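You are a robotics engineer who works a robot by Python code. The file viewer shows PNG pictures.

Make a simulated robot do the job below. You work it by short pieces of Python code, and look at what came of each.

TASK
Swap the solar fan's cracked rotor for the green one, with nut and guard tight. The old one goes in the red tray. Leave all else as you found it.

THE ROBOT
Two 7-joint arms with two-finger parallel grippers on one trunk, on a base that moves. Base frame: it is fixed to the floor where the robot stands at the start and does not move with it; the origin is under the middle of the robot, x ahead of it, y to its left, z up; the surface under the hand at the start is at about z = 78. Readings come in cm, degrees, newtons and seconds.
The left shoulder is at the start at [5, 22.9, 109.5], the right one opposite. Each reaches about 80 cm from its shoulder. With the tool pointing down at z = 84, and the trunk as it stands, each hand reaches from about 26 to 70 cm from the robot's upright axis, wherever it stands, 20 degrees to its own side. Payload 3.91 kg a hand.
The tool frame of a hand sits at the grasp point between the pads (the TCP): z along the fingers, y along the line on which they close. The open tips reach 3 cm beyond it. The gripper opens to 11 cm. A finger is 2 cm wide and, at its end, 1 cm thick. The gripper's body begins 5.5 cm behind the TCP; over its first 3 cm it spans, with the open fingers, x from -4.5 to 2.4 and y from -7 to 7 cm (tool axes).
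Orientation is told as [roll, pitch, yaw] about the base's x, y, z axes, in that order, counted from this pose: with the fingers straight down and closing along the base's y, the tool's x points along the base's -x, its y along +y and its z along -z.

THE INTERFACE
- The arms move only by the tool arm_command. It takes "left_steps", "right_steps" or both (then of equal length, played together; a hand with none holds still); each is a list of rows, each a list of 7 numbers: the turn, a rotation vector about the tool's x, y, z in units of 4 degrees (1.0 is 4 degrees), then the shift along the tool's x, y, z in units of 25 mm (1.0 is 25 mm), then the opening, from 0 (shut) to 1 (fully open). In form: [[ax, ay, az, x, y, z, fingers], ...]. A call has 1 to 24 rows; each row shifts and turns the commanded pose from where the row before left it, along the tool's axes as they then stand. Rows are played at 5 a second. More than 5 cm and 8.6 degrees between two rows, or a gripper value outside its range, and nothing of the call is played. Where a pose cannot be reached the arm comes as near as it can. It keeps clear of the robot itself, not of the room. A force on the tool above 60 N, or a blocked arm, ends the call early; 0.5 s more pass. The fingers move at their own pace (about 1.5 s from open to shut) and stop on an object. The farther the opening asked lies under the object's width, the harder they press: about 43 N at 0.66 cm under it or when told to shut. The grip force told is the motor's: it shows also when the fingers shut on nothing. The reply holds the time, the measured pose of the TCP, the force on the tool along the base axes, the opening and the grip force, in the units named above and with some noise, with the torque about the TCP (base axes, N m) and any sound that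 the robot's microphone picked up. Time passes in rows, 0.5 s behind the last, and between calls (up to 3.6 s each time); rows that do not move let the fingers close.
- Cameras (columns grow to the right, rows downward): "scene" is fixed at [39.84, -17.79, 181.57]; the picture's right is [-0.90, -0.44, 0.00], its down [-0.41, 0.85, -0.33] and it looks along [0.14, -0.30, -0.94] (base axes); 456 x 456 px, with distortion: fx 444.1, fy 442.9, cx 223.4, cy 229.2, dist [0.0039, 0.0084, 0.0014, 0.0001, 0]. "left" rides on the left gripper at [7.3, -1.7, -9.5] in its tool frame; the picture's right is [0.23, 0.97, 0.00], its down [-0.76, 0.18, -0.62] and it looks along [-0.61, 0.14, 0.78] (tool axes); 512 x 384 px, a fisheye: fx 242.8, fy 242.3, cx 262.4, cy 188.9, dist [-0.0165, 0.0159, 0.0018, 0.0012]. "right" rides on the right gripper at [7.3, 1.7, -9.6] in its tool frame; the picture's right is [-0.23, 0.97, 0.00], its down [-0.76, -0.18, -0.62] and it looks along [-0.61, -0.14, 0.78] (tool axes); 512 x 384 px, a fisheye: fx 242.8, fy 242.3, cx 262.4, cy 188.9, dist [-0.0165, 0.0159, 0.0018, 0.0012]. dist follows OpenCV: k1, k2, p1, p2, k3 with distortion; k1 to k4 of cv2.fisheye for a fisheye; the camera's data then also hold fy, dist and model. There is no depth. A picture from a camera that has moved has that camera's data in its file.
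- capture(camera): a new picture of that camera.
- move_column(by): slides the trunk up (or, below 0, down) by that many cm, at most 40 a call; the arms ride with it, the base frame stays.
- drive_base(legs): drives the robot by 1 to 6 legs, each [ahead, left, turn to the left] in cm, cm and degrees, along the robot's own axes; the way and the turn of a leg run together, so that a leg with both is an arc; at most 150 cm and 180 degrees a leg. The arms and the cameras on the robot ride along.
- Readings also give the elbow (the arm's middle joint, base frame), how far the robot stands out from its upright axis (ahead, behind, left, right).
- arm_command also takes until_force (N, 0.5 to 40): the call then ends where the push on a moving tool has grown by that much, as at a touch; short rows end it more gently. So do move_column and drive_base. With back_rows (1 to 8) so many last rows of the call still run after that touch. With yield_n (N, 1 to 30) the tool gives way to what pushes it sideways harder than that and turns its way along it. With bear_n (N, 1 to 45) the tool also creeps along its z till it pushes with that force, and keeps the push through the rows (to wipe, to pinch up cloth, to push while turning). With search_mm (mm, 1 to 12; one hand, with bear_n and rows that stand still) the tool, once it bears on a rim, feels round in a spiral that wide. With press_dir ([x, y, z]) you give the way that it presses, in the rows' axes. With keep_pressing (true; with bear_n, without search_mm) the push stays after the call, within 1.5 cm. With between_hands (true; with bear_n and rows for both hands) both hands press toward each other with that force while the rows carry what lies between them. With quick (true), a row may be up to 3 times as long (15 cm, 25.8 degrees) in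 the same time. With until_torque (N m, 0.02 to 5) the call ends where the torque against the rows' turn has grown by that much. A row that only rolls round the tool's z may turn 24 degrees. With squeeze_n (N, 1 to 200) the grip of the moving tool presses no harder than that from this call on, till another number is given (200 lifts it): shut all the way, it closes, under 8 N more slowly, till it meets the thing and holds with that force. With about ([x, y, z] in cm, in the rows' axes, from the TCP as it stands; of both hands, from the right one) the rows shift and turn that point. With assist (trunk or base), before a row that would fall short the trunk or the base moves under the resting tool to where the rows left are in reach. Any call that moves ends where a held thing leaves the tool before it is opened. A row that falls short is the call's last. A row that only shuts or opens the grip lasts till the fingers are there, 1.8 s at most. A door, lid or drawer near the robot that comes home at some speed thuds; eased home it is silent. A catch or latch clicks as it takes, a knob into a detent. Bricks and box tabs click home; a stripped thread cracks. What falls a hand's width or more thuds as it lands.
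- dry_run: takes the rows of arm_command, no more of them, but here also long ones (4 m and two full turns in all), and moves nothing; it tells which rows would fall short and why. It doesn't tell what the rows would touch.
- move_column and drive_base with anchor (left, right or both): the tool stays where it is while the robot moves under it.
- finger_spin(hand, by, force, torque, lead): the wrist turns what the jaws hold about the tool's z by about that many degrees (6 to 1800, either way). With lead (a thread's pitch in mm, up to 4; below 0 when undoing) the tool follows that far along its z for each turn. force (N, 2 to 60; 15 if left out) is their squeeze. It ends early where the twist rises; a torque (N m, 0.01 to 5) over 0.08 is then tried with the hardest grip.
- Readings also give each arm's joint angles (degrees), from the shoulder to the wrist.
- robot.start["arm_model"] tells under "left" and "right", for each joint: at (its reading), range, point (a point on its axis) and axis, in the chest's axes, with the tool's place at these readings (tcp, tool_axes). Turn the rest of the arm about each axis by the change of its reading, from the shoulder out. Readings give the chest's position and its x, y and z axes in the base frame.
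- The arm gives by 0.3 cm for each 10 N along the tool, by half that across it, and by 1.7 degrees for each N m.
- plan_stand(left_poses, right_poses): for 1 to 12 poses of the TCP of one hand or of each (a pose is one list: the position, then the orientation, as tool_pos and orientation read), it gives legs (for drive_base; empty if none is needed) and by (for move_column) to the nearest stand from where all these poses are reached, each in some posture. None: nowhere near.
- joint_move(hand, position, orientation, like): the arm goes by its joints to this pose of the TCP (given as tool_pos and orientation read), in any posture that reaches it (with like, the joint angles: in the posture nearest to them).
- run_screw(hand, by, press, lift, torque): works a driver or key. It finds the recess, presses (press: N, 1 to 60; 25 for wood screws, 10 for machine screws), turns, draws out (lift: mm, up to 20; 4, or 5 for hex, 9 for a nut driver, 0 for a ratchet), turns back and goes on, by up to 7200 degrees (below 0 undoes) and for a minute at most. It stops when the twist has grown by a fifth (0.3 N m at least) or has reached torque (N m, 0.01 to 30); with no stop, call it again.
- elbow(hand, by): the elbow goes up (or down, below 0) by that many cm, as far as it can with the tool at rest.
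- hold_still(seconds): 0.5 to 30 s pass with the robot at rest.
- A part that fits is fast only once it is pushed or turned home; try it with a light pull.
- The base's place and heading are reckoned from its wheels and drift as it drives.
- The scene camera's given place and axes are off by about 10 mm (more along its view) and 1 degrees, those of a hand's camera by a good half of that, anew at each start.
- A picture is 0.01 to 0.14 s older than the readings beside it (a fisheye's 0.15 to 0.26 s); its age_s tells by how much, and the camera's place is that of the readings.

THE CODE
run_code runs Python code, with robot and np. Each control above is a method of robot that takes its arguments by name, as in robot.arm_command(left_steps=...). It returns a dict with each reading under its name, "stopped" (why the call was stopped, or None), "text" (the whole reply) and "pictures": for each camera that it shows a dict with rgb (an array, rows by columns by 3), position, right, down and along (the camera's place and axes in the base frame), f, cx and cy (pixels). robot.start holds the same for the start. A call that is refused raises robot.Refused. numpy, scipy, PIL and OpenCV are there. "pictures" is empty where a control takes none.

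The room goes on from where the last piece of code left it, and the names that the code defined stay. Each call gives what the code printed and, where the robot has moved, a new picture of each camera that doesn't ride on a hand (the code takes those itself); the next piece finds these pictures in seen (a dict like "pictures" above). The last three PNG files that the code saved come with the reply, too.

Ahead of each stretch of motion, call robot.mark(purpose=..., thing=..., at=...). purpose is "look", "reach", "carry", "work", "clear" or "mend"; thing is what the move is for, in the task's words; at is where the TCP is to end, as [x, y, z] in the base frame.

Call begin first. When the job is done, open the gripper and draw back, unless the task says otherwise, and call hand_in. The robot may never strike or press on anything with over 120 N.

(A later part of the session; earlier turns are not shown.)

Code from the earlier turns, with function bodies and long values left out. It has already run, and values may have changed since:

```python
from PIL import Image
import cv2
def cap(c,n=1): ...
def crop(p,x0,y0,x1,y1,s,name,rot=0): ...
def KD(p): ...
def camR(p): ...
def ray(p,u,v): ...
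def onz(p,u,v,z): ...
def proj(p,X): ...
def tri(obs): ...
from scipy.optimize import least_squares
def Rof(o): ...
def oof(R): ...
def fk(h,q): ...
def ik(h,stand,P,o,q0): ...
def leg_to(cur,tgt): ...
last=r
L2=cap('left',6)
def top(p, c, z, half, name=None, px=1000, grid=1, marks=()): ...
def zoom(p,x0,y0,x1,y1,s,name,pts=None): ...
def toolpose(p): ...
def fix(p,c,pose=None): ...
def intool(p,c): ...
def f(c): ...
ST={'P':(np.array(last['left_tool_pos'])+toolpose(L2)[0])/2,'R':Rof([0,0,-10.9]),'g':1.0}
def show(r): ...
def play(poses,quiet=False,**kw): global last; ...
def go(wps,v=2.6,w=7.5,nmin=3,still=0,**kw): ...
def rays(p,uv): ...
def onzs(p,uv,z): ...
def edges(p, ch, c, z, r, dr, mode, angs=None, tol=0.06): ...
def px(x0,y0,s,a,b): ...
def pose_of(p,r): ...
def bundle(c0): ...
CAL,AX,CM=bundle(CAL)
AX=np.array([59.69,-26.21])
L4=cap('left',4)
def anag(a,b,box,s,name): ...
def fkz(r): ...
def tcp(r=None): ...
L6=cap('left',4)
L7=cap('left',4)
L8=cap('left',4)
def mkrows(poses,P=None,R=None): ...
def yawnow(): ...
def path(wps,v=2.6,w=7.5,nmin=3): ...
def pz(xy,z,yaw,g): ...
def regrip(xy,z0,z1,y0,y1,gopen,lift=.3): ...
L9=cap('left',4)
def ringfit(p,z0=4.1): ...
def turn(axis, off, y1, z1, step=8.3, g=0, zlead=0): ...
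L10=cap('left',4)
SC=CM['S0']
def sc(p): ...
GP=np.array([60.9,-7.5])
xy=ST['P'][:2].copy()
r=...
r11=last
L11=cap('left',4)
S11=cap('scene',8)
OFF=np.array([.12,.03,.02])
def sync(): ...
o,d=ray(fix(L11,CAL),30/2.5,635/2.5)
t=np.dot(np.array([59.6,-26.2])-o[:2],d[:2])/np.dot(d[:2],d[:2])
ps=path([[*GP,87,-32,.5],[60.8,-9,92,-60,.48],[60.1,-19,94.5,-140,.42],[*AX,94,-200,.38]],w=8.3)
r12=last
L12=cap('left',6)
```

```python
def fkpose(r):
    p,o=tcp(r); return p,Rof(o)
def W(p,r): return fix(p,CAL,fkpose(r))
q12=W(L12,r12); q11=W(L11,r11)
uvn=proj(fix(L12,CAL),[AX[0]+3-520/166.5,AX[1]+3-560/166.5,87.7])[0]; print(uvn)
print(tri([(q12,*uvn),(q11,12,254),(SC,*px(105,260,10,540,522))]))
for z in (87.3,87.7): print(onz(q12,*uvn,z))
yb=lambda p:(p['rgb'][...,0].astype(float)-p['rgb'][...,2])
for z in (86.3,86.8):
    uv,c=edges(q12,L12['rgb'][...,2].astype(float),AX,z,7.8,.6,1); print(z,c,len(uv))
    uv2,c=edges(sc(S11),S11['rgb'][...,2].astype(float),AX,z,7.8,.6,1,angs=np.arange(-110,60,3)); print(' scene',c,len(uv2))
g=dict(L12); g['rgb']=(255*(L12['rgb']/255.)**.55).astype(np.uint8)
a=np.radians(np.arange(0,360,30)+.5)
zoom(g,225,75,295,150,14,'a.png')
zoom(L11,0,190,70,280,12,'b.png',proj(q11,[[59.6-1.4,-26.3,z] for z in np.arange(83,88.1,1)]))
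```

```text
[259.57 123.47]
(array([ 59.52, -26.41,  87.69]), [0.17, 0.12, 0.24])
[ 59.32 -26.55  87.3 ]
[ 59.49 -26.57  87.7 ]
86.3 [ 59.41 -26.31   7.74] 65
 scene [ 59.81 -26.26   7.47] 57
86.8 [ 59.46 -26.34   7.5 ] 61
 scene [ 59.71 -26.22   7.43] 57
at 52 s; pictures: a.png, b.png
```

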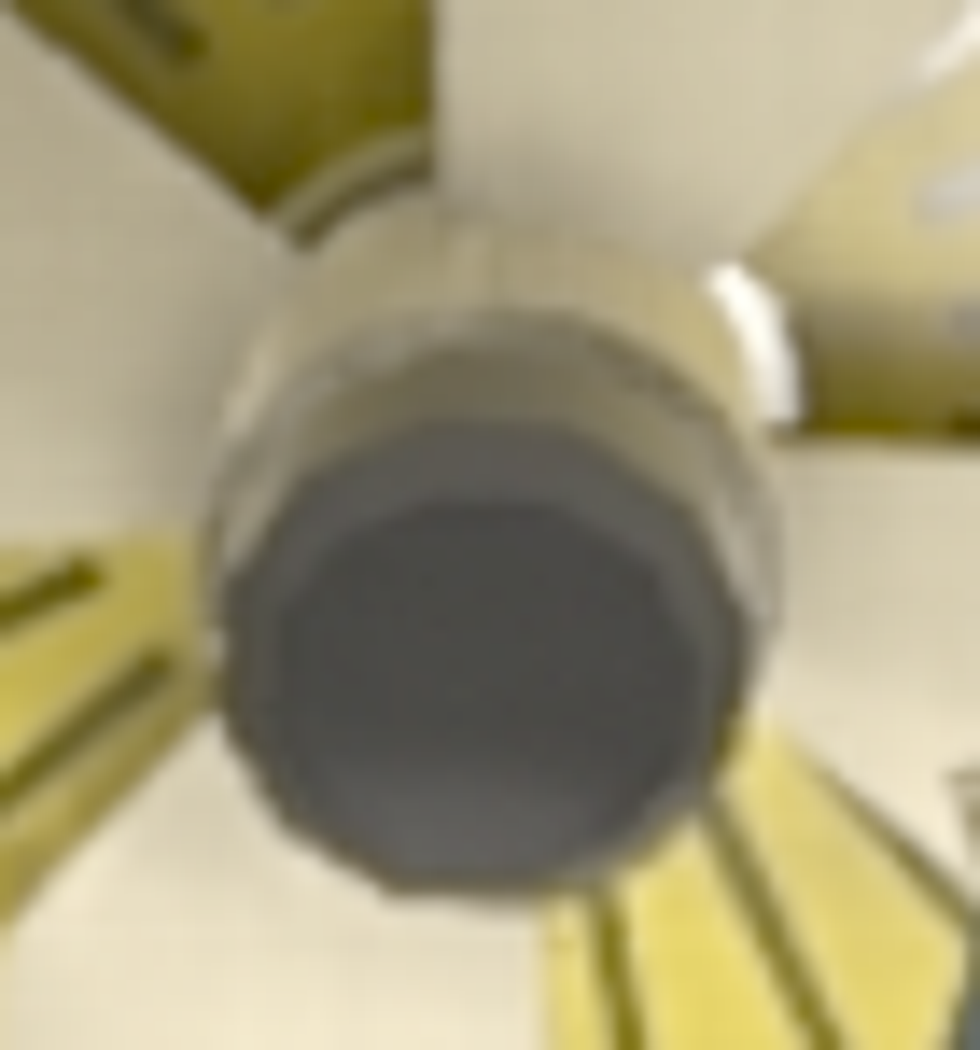

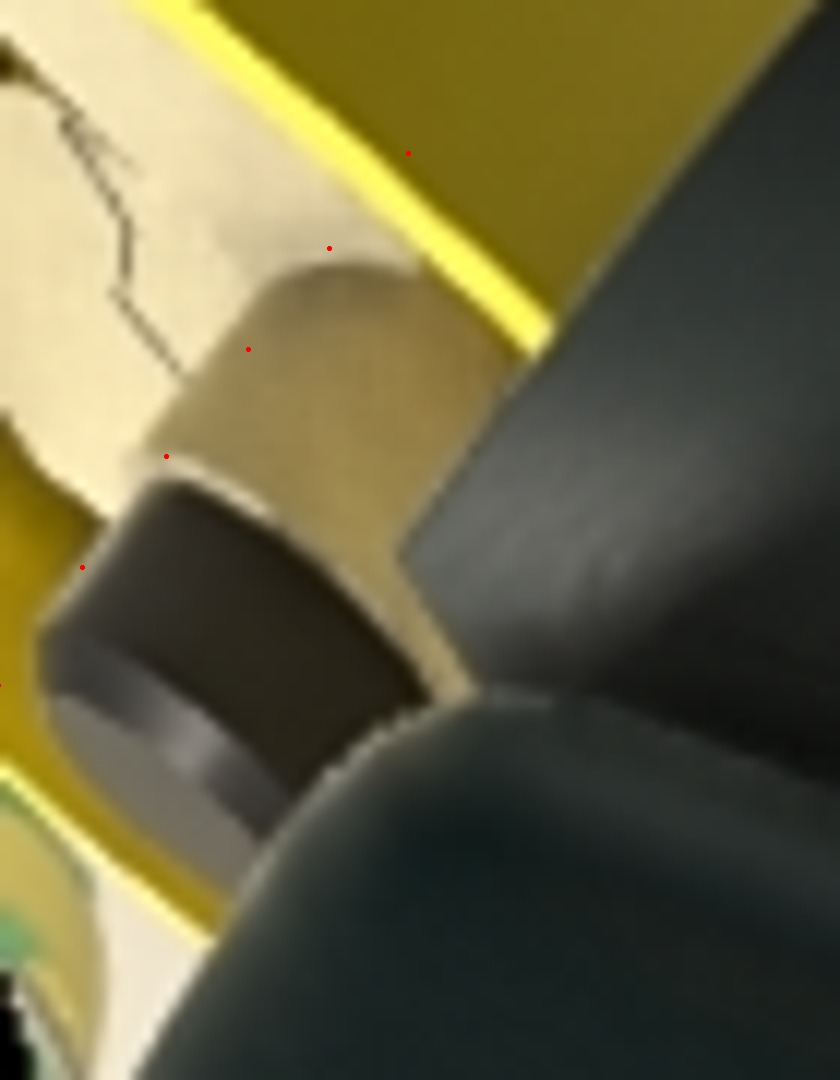

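```python
rg=L12['rgb'].astype(float)
uv,c=edges(q12,rg[...,0]+rg[...,1],[59.5,-26.45],86.7,7.25,.3,1,tol=.04); print('inner',c,len(uv))
uvo,c=edges(q12,rg[...,0]-rg[...,2],[59.5,-26.45],86.7,7.6,.3,-1,tol=.05); print('outer',c,len(uvo))
print(np.c_[np.degrees(np.arctan2(*(onzs(q12,uv,86.7)[:,1::-1]-[-26.45,59.5]).T)),np.linalg.norm(onzs(q12,uv,86.7)[:,:2]-[59.5,-26.45],axis=1)][::6].T)
print('nut',onz(q12,*px(225,75,14,485,678),87.8),onz(SC,*px(105,260,10,540,522),87.8))
zoom(L12,150,0,370,210,6,'a.png',np.vstack([uv,uvo]))
top(q12,[59.5,-26.45],86.7,8.5,'b.png',marks=[(59.5,-26.45,7.25),(59.5,-26.45,7.6),(59.5,-26.45,1.35)])
```

```text
inner [ 59.48 -26.53   7.37] 104
outer [ 59.49 -26.52   7.76] 104
[[   0.     18.     36.     54.     72.     90.    126.    147.    165.
  -177.   -132.   -114.    -96.    -78.    -60.    -42.    -24.     -6.  ]
 [   7.34    7.34    7.29    7.27    7.29    7.29    7.3     7.35    7.36
     7.37    7.44    7.44    7.47    7.45    7.44    7.42    7.37    7.34]]
nut [ 59.57 -26.56  87.8 ] [ 59.65 -26.21  87.8 ]
at 52 s; pictures: a.png, b.png
```

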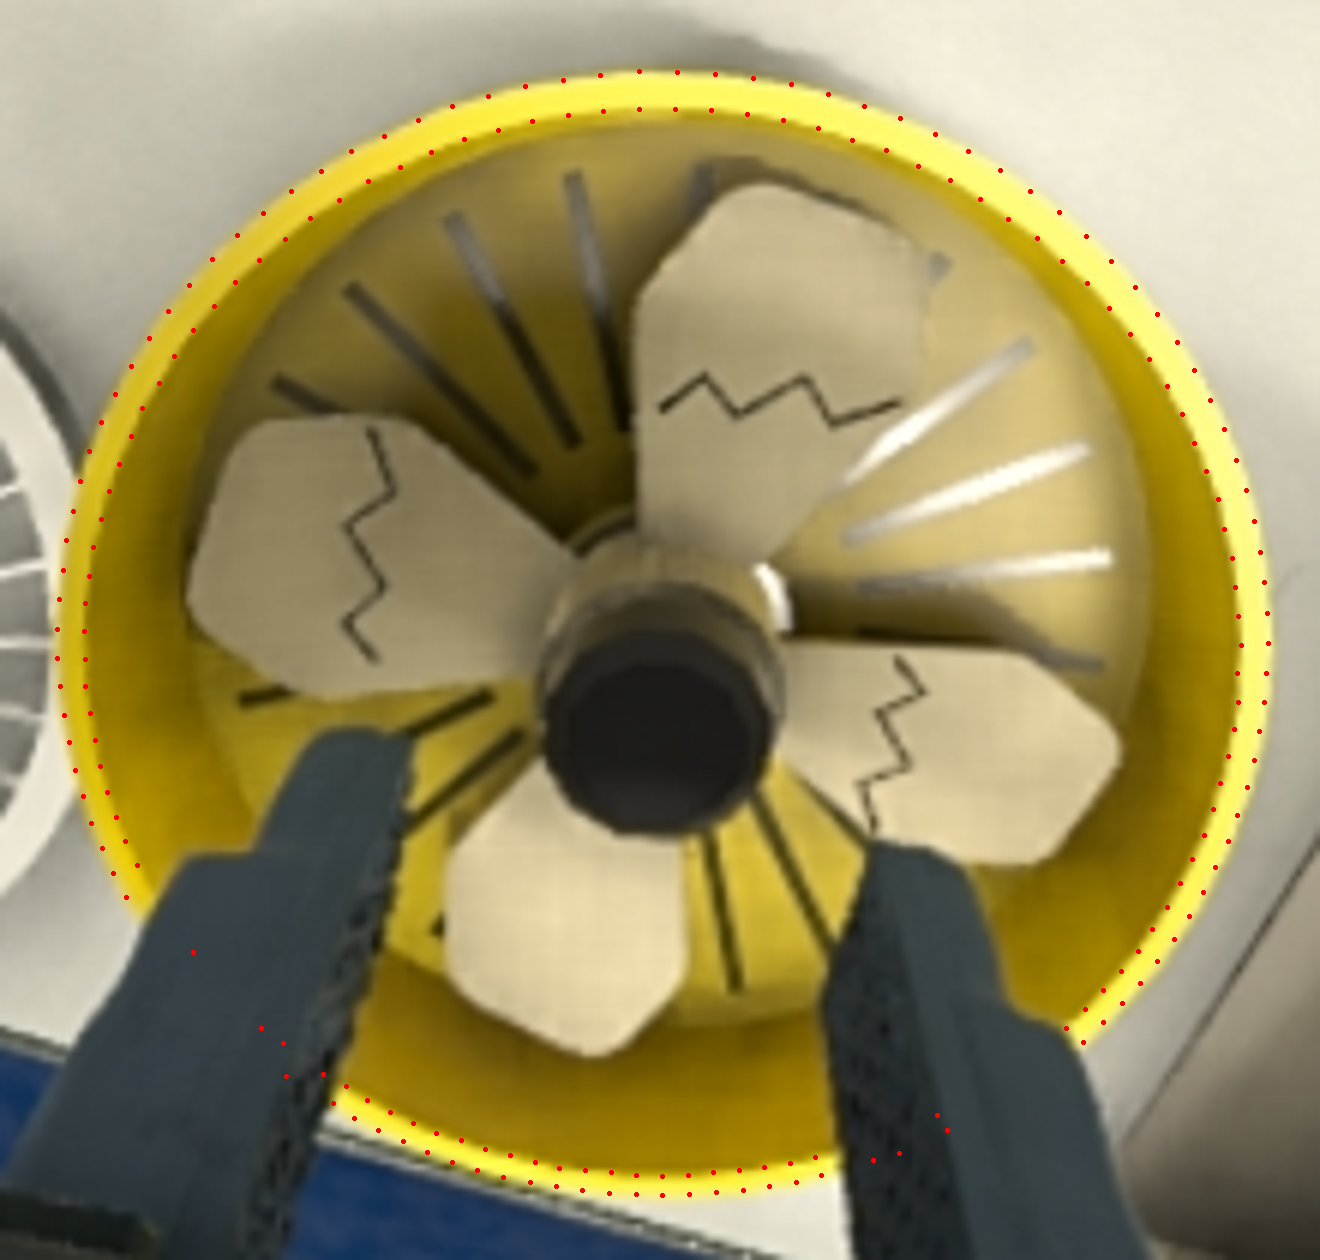

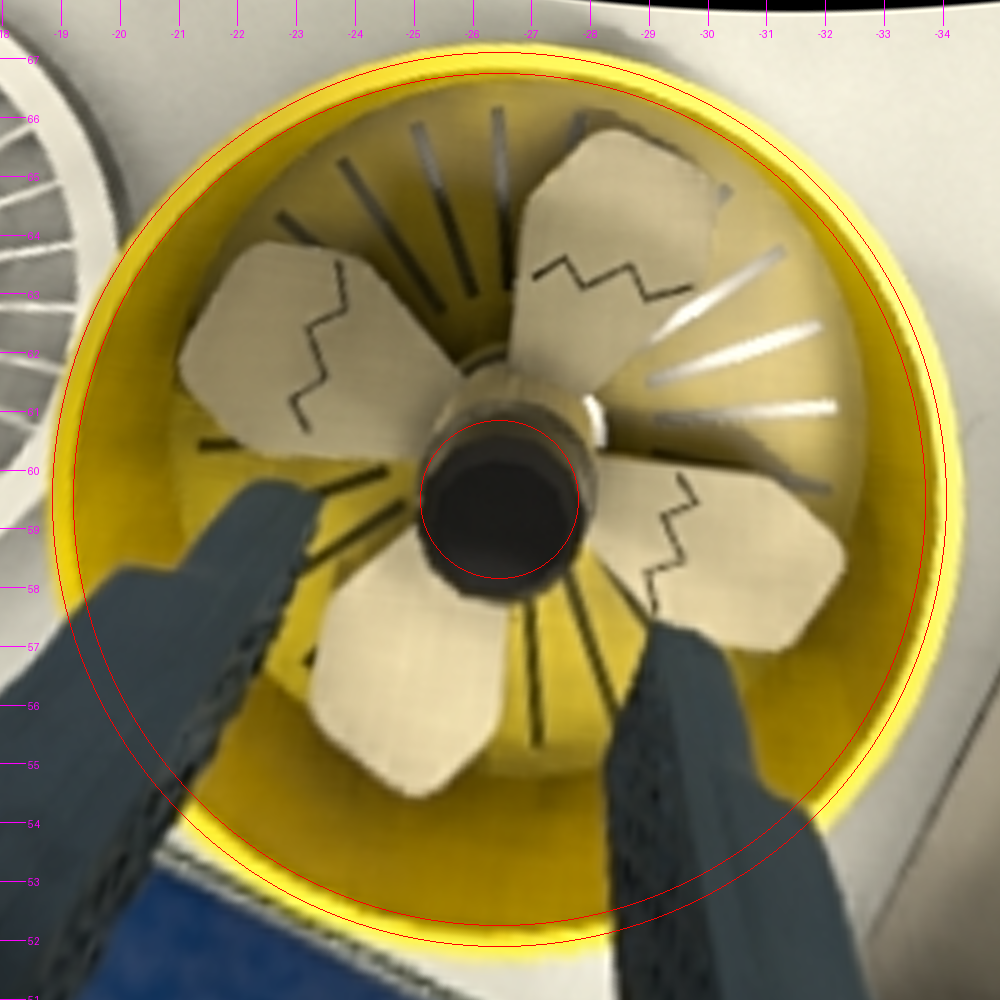

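```python
def rimfit(p,z0,c0=(0,0)):
    q=intool(p,CAL); rg=p['rgb'].astype(float)
    uv,c=edges(q,rg[...,0]-rg[...,2],c0,z0,7.76,.45,-1,tol=.05)
    s=least_squares(lambda x:np.linalg.norm(onzs(q,uv,x[2])[:,:2]-x[:2],axis=1)-7.76,[0,0,z0],loss='soft_l1',f_scale=.03); return s.x.round(3).tolist(),len(uv)
print(rimfit(L12,7.3))
r=go([[59.67,-26.38,89.3,-194.5,.36]],v=1.2,until_force=5); print(tcp())
r13=last; L13=cap('left',4); crop(L13,130,0,390,240,4,'a.png'); print(rimfit(L13,2.6))
```

```text
([0.029, 0.289, 7.262], 103)
time: 54.1
left_tool_pos: [59.45, -26.54, 89.38]
left_orientation: [0.0, 0.1, 165.3]
left_wrist_force: [0.0, 0.8, 0.1]
left_torque: [0.02, 0.0, 0.03]
left_grip_width: 4.03
left_gripper_force: 0.0
left_joint angles: [74.9, 109.4, -80.8, 135.3, 89.8, -83.0, -129.7]
left joints allow a turn about the tool's z of: [40.0, -300.0]
chest position: [14.35, -43.31, 109.55]
(array([ 59.47, -26.4 ,  89.29]), array([ -0.13,   0.  , 165.26]))
([-0.116, -0.261, 2.759], 83)
at 54 s; pictures: scene, a.png
```

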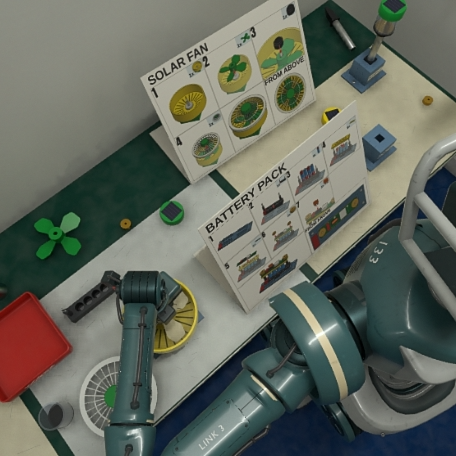

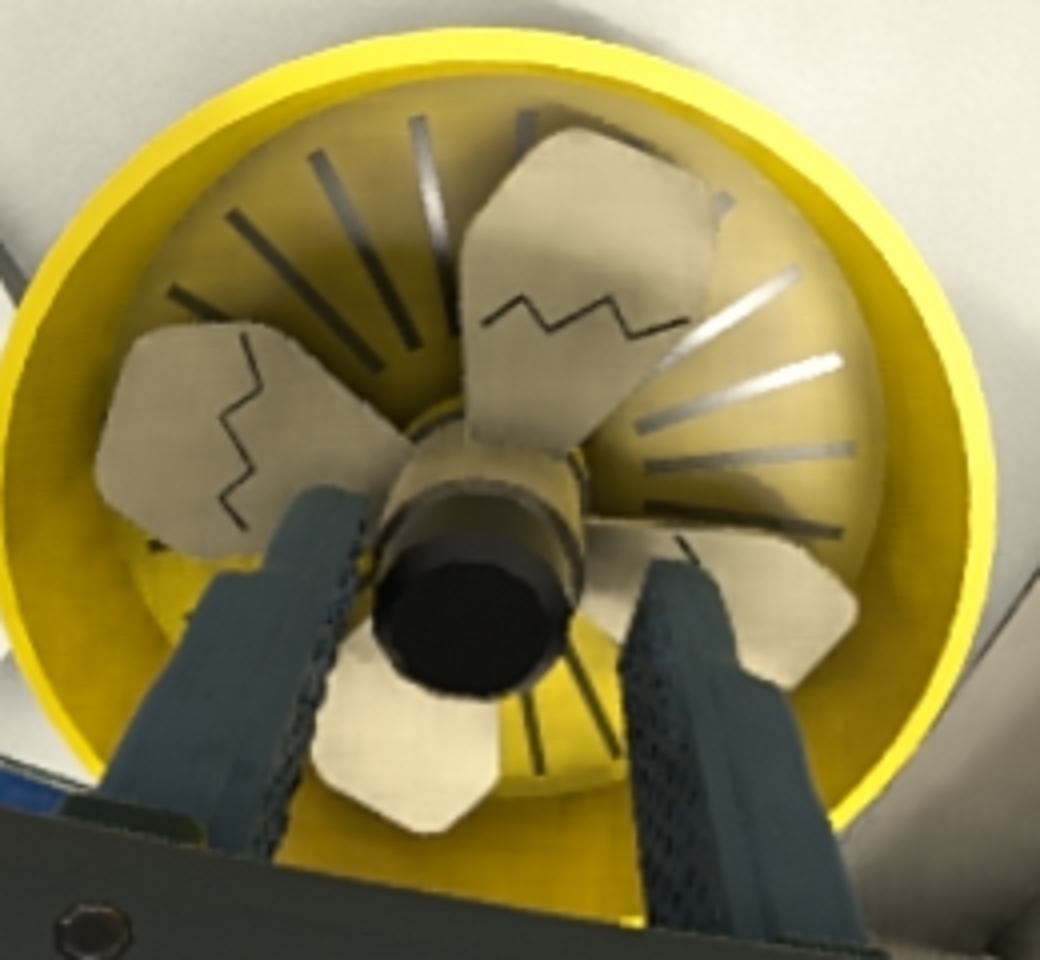

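```python
NA=np.array([59.62,-26.27])
play([pz(NA,89.25,-194.5,.3),pz(NA,89.25,-194.5,0),pz(NA,89.25,-194.5,0)],squeeze_n=35); print(tcp())
r14=last; L14=cap('left',4); crop(L14,130,0,390,240,4,'a.png'); f14=rimfit(L14,2.7)[0]; print(f14)
if abs(f14[0])<.22 and abs(last['left_wrist_force'][2])<4:
    robot.mark(purpose='work',thing='nut',at=[59.6,-26.3,89.5])
    r=play(turn(NA,[0,0],-164.5,89.27,step=3),until_torque=0.6); print(tcp())
    r15=last; L15=cap('left',4); crop(L15,130,0,390,240,4,'b.png'); print(rimfit(L15,2.7))
```

```text
time: 55.2
left_tool_pos: [59.54, -26.32, 89.4]
left_orientation: [-0.4, 0.2, 165.5]
left_wrist_force: [1.6, 2.2, -0.1]
left_mean force: [1.91, 2.15, 0.14]
left_torque: [0.03, -0.03, 0.0]
left_grip_width: 3.0
left_gripper_force: 33.6
left_joint angles: [74.8, 109.7, -80.7, 135.6, 89.6, -83.0, -129.5]
left joints allow a turn about the tool's z of: [40.0, -300.0]
chest position: [14.37, -43.3, 109.55]
(array([ 59.39, -26.29,  89.32]), array([ -0.34,   0.17, 165.41]))
[0.027, 0.023, 2.521]
time: 57.7
left_tool_pos: [59.54, -26.37, 89.39]
left_orientation: [-0.2, 0.0, -164.7]
left_wrist_force: [0.0, 1.2, 0.3]
left_torque: [0.02, -0.02, -0.03]
left_grip_width: 3.0
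left_gripper_force: 33.5
left_joint angles: [76.2, 109.4, -81.9, 135.3, 89.6, -83.5, -99.8]
left joints allow a turn about the tool's z of: [70.0, -270.0]
chest position: [14.35, -43.3, 109.59]
(array([ 59.45, -26.33,  89.27]), array([  -0.22,    0.05, -164.78]))
([0.057, 0.015, 2.503], 88)
at 58 s; pictures: scene, a.png, b.png
```

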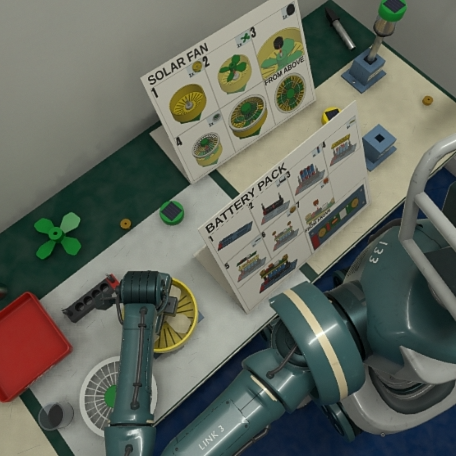

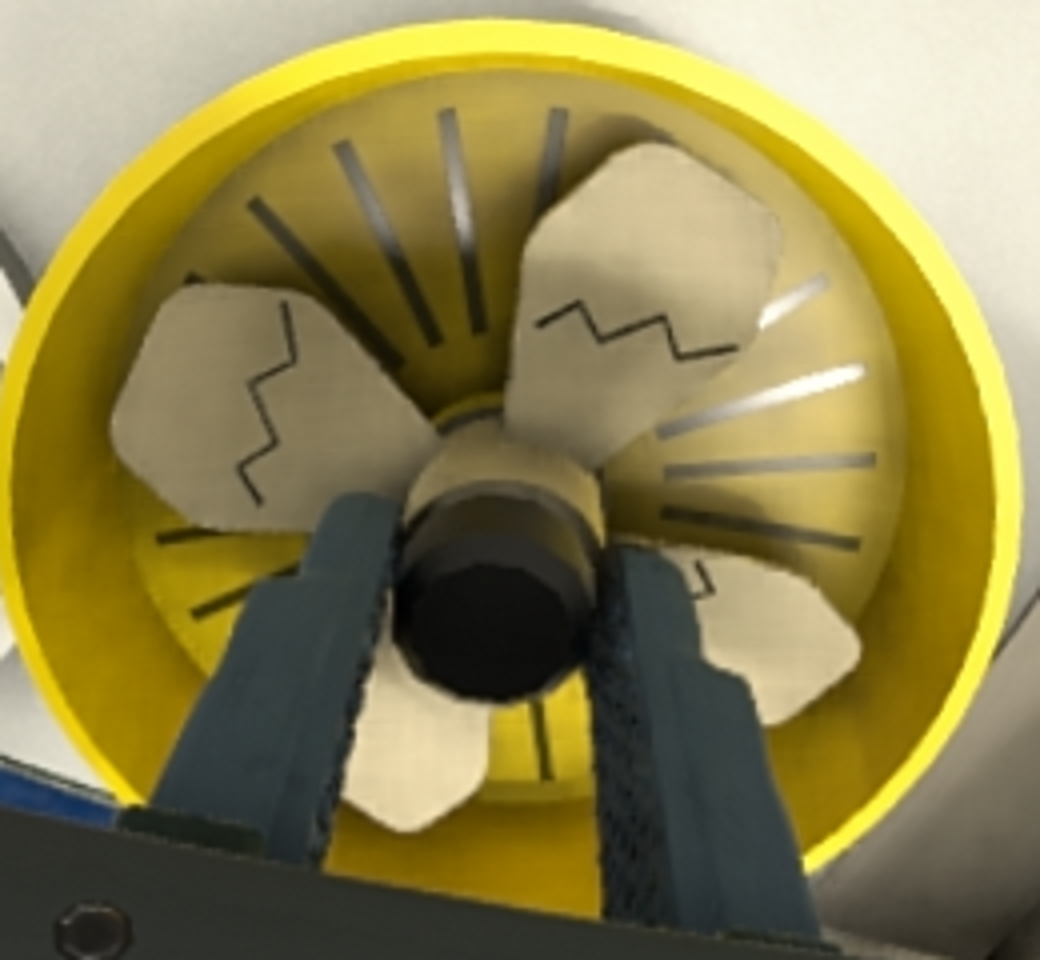

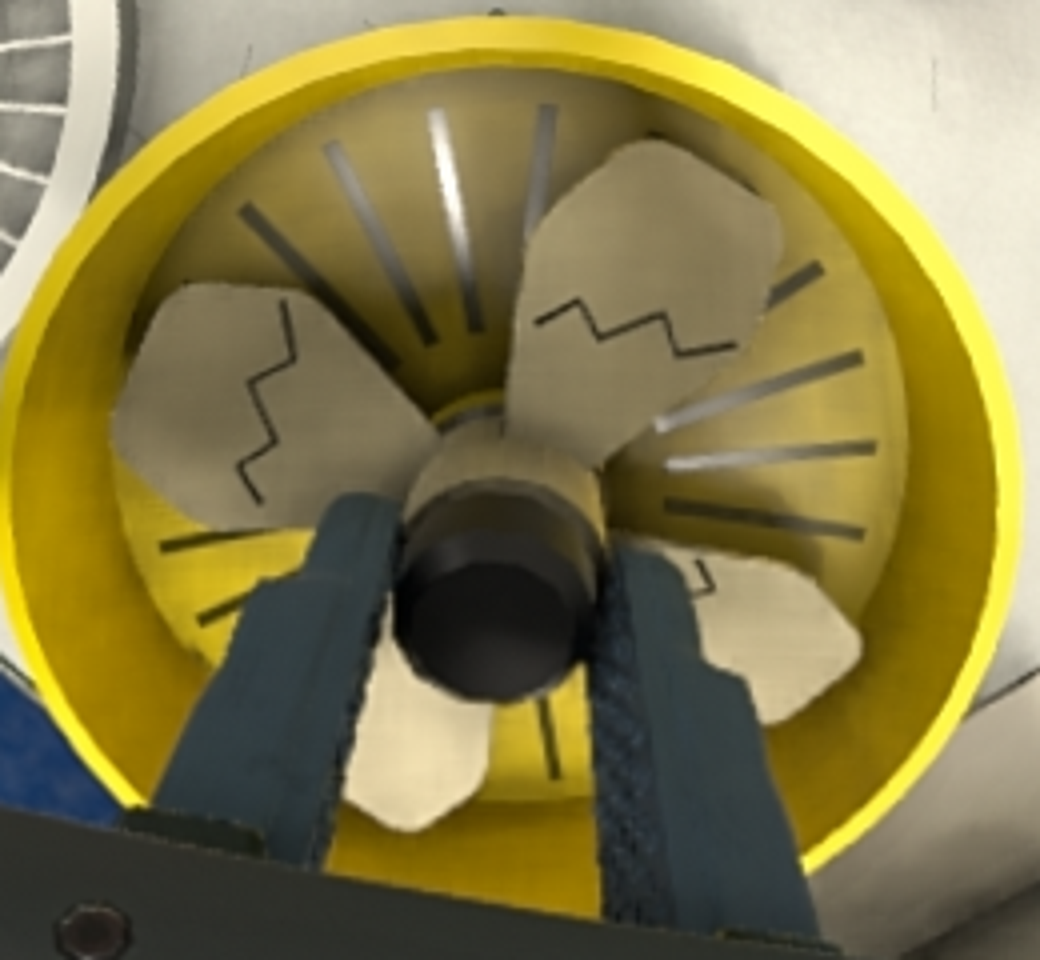

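```python
def gam(p,g=.5):
    q=dict(p); q['rgb']=(255*(p['rgb']/255.)**g).astype(np.uint8); return q
L15=cap('left',10)
def ttop(p,c,z,half,px=600):
    s=np.linspace(half,-half,px); X,Y=np.meshgrid(c[0]+s,c[1]-s,indexing='ij')
    uv=proj(intool(p,CAL),np.c_[X.ravel(),Y.ravel(),np.full(X.size,z)]).reshape(px,px,2).astype(np.float32)
    return cv2.remap(p['rgb'],uv[...,0],uv[...,1],cv2.INTER_CUBIC)
Image.fromarray(np.hstack([ttop(gam(L13),[-.116,-.261],1.7,2.5),ttop(gam(L14),[.027,.023],1.47,2.5),ttop(gam(L15),[.057,.015],1.45,2.5)])).save('a.png')
S15=cap('scene',6); crop(S15,105,260,215,370,8,'b.png')
```

```text
at 58 s; pictures: a.png, b.png
```

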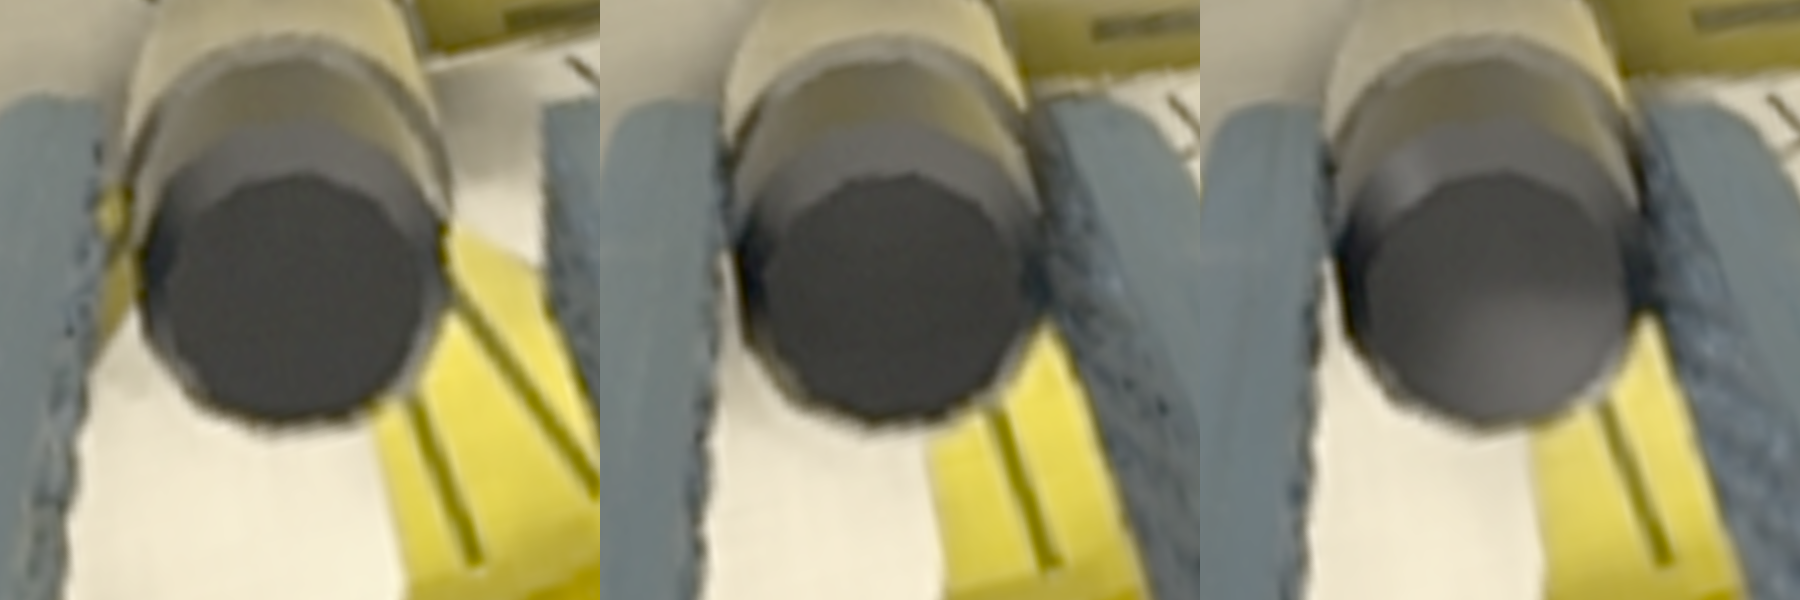

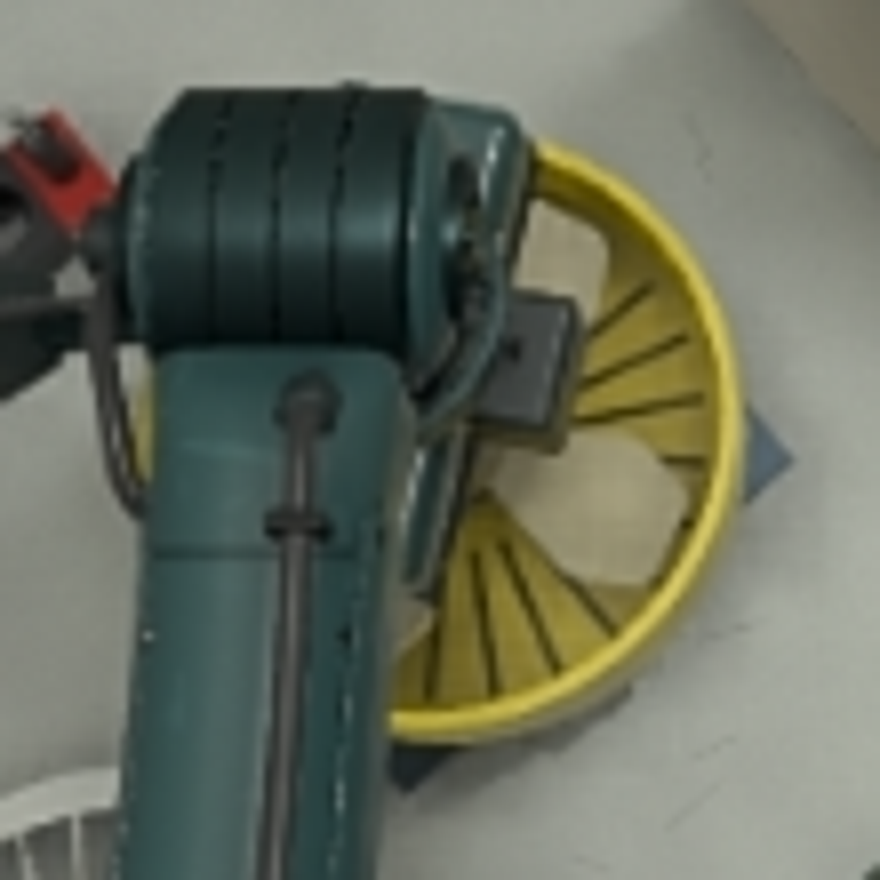

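```python
import matplotlib; matplotlib.use('Agg')
```

```text
Traceback (most recent call last):
  File "code31", line 2, in <module>
    import matplotlib; matplotlib.use('Agg')
    ^^^^^^^^^^^^^^^^^
ModuleNotFoundError: No module named 'matplotlib'
at 58 s; pictures: none, as the robot has not moved
```

```python
def stretch(im,lo,hi): return np.clip((im.astype(float)-lo)/(hi-lo)*255,0,255).astype(np.uint8)
ims=[ttop(L13,[-.116,-.261],1.7,1.8),ttop(L14,[.027,.023],1.47,1.8),ttop(L15,[.057,.015],1.45,1.8)]
Image.fromarray(np.vstack([stretch(np.hstack(ims),10,60),np.hstack(ims)])).save('a.png')
```

```text
at 58 s; pictures: a.png
```

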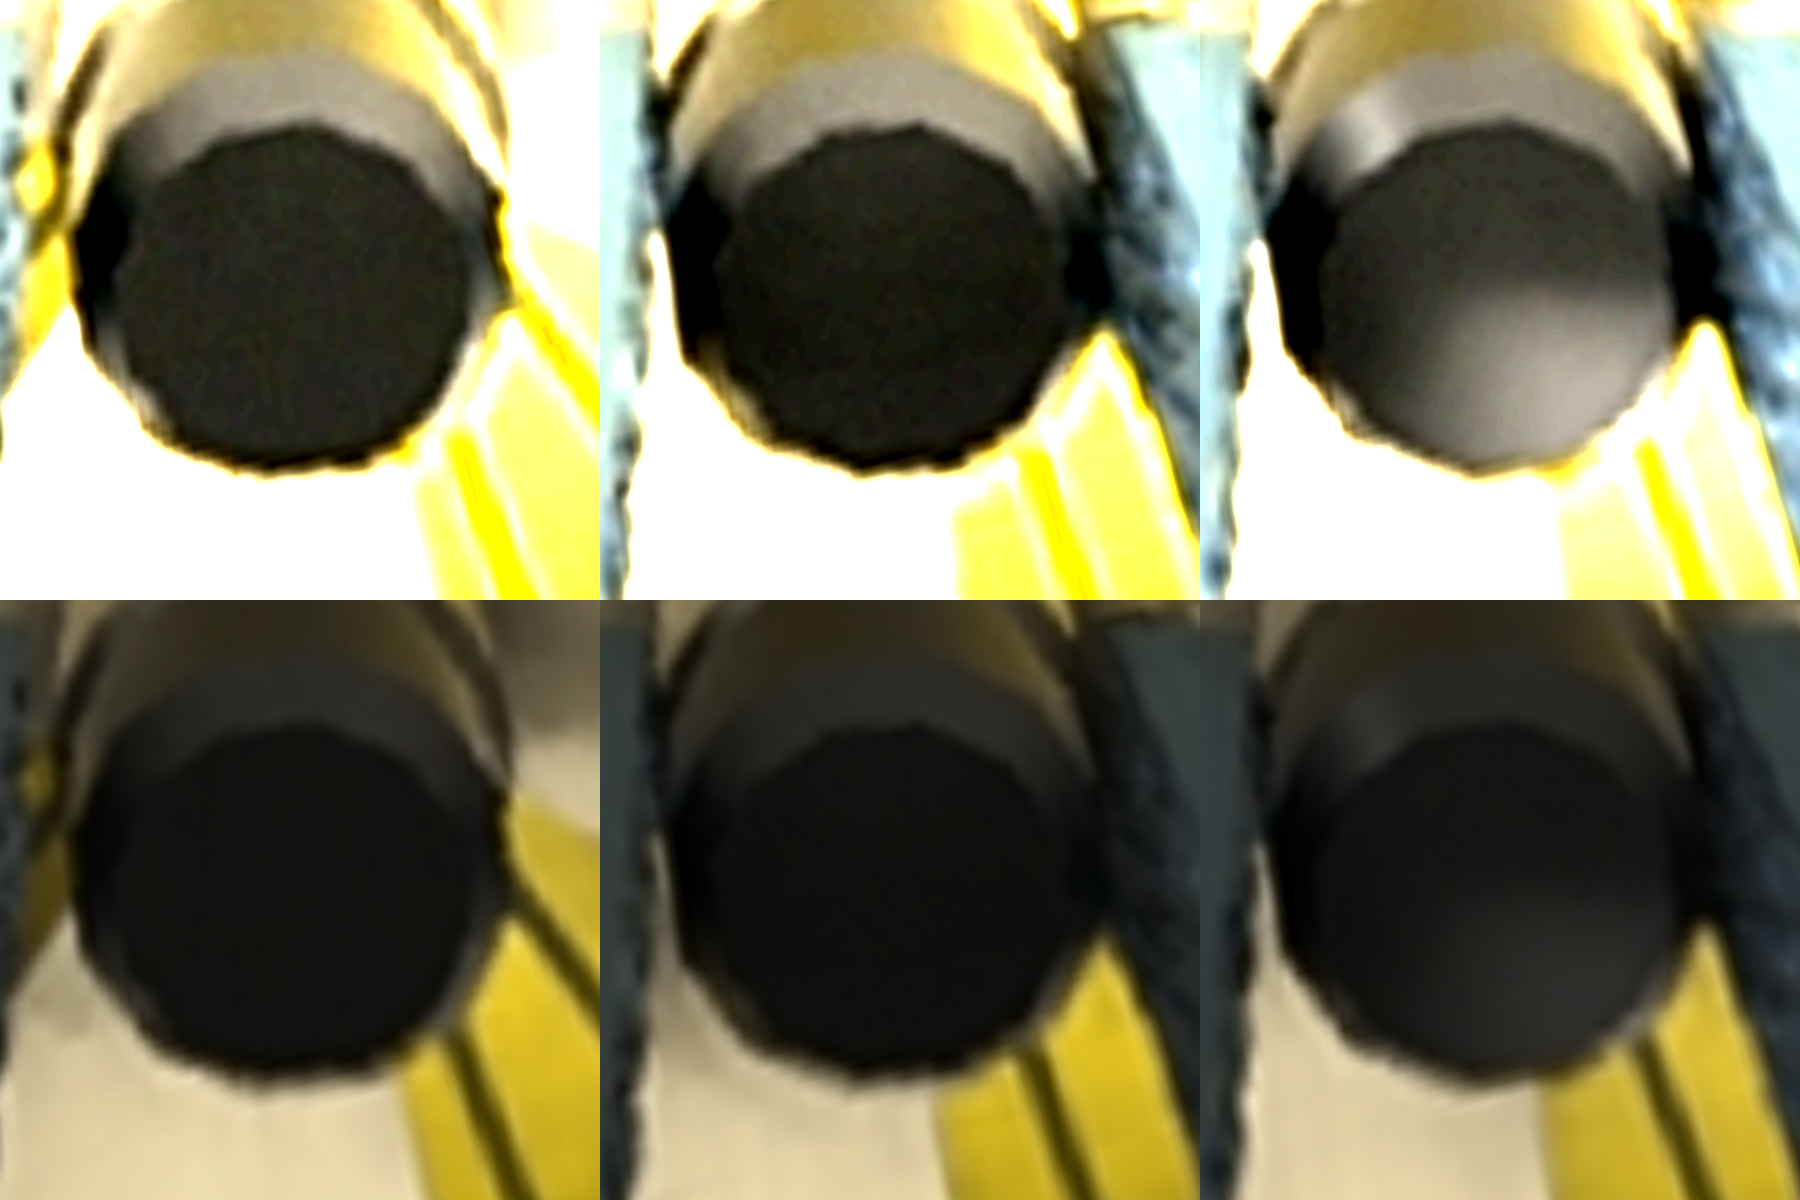

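```python
robot.mark(purpose='mend',thing='nut',at=[59.6,-26.3,89.6])
NA=np.array([59.63,-26.25])
play([pz(ST['P'][:2],89.27,-164.5,.35),pz(NA,89.45,-171.5,.35),pz(NA,89.62,-178.5,.35),pz(NA,89.62,-185,.33),pz(NA,89.62,-185,0),pz(NA,89.62,-185,0)],squeeze_n=40); print(tcp())
r16=last; L16=cap('left',4); crop(L16,130,0,390,240,4,'a.png'); f16=rimfit(L16,2.9)[0]; print(f16)
if abs(f16[0])<.25 and last['left_grip_width']<2.9:
    robot.mark(purpose='work',thing='nut',at=[59.6,-26.3,89.7])
    r=play(turn(NA,[0,0],-160,89.63,step=3),until_torque=0.6); print(tcp())
    r17=last; L17=cap('left',4); crop(L17,130,0,390,240,4,'b.png'); print(rimfit(L17,2.9))
```

```text
time: 59.8
left_tool_pos: [59.47, -26.27, 89.71]
left_orientation: [-0.4, 0.1, 174.9]
left_wrist_force: [0.5, 2.1, 0.9]
left_mean force: [0.19, 2.6, 0.33]
left_torque: [0.02, 0.02, 0.0]
left_grip_width: 2.65
left_gripper_force: 43.1
left_joint angles: [75.3, 109.6, -80.5, 135.4, 90.0, -83.7, -120.1]
left joints allow a turn about the tool's z of: [50.0, -290.0]
chest position: [14.35, -43.28, 109.59]
(array([ 59.47, -26.28,  89.57]), array([ -0.37,   0.14, 174.95]))
[0.019, 0.078, 2.824]
time: 62.2
left_tool_pos: [59.48, -26.3, 89.72]
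left_orientation: [-0.3, 0.1, -160.1]
left_wrist_force: [2.1, 2.9, 0.0]
left_torque: [0.18, 0.11, -0.04]
left_grip_width: 2.65
left_gripper_force: 43.2
left_joint angles: [74.8, 109.6, -79.6, 135.4, 90.5, -84.0, -95.3]
left joints allow a turn about the tool's z of: [70.0, -260.0]
chest position: [14.42, -43.33, 109.51]
(array([ 59.44, -26.29,  89.78]), array([  -0.39,    0.19, -160.27]))
([0.005, 0.066, 2.817], 90)
at 62 s; pictures: scene, a.png, b.png
```

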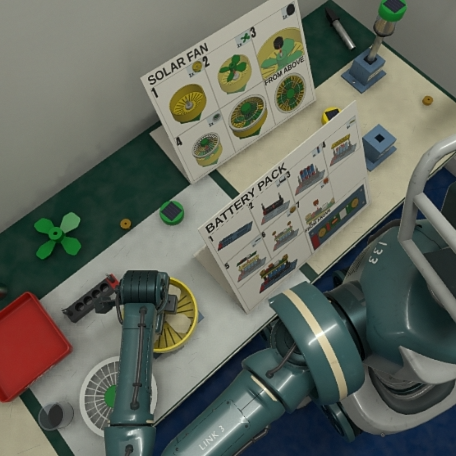

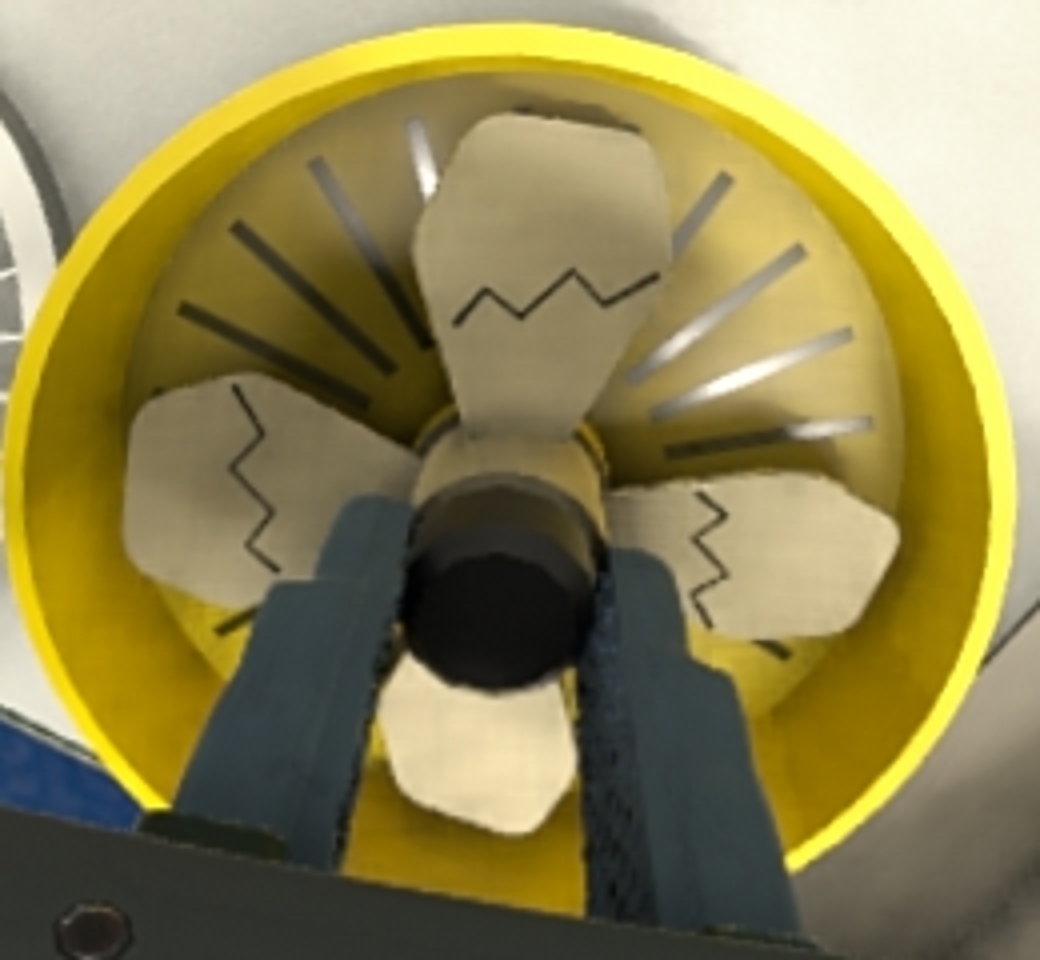

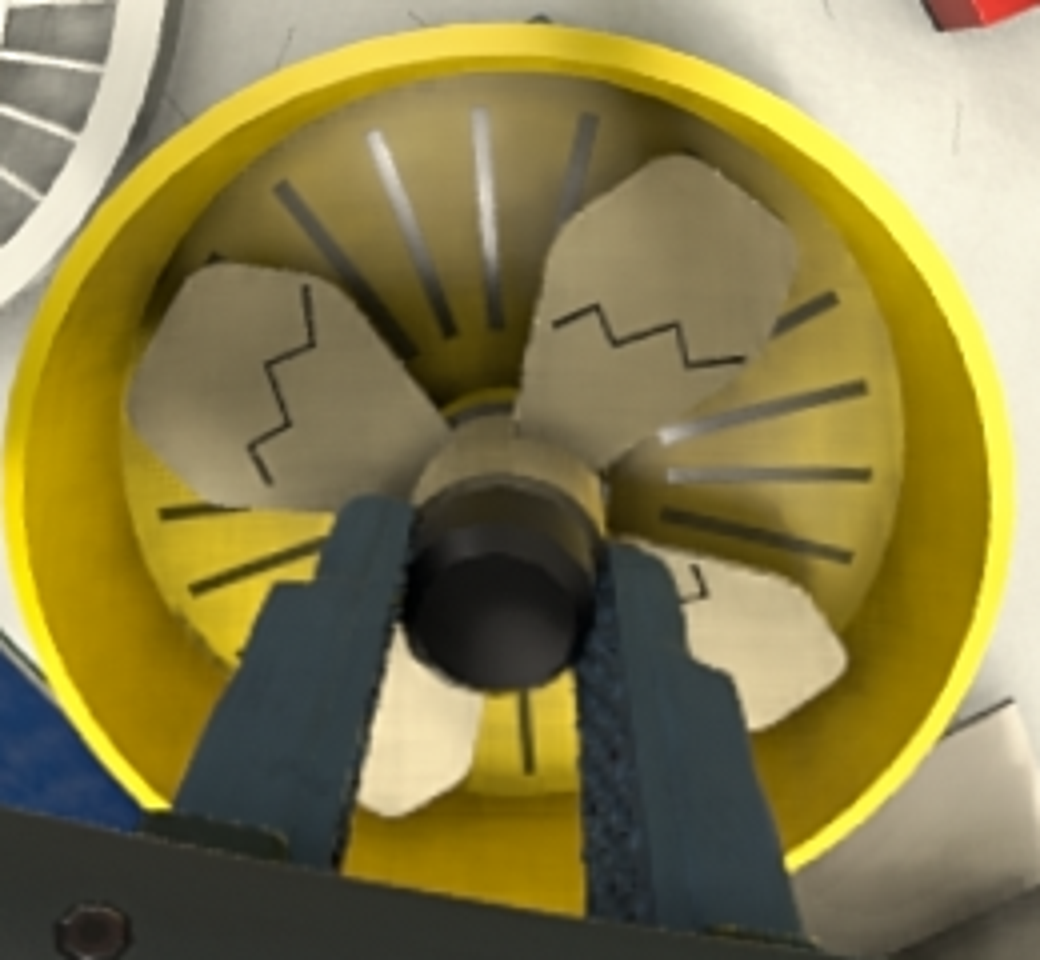

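```python
NA=np.array([59.67,-26.19])
r=play(turn(NA,[0,0],-10,89.76),until_torque=0.3); print(tcp())
r18=last; L18=cap('left',4); crop(L18,130,0,390,240,4,'a.png'); print(rimfit(L18,2.9))
```

```text
time: 66.6
left_tool_pos: [59.53, -26.3, 89.98]
left_orientation: [0.4, -0.2, -9.7]
left_wrist_force: [2.5, 1.2, -1.3]
left_torque: [0.0, -0.03, -0.02]
left_grip_width: 2.65
left_gripper_force: 43.2
left_joint angles: [76.6, 109.6, -81.2, 135.3, 90.1, -84.3, 55.1]
left joints allow a turn about the tool's z of: [220.0, -110.0]
chest position: [14.46, -43.31, 109.62]
(array([ 59.52, -26.25,  89.72]), array([ 0.32, -0.14, -9.68]))
([0.023, 0.06, 2.889], 93)
at 67 s; pictures: scene, a.png
```

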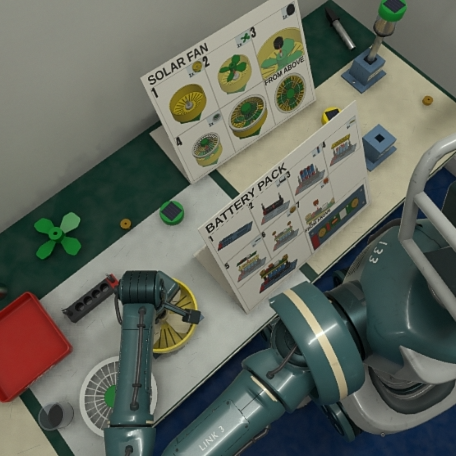

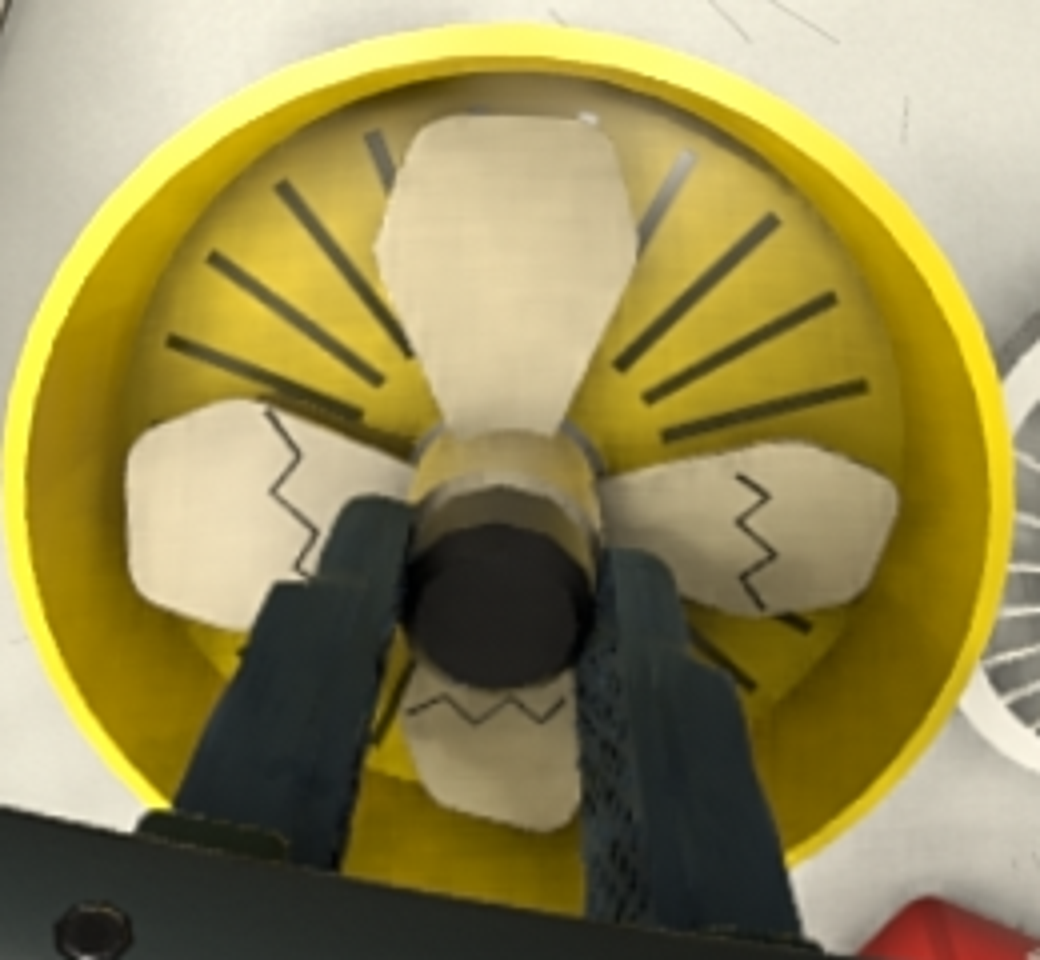

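```python
NA=np.array([59.69,-26.18])
ps=turn(NA,[0,0],95,89.97)
r=play(ps+[ps[-1]]*2,until_torque=0.3); print(tcp())
r19=last; L19=cap('left',4); crop(L19,130,0,390,240,4,'a.png'); print(rimfit(L19,2.9))
```

```text
time: 69.8
left_tool_pos: [59.5, -26.4, 89.93]
left_orientation: [0.0, -0.2, 95.0]
left_wrist_force: [-0.2, 0.6, -6.0]
left_mean force: [1.37, 0.57, -6.55]
left_torque: [0.04, -0.08, 0.02]
left_grip_width: 2.64
left_gripper_force: 42.8
left_joint angles: [75.1, 109.7, -79.9, 135.3, 90.6, -83.9, 159.7]
left joints allow a turn about the tool's z of: [330.0, -10.0]
chest position: [14.42, -43.45, 109.59]
(array([ 59.46, -26.27,  89.77]), array([-0.  , -0.24, 94.96]))
([-0.014, 0.062, 2.926], 69)
at 70 s; pictures: scene, a.png
```

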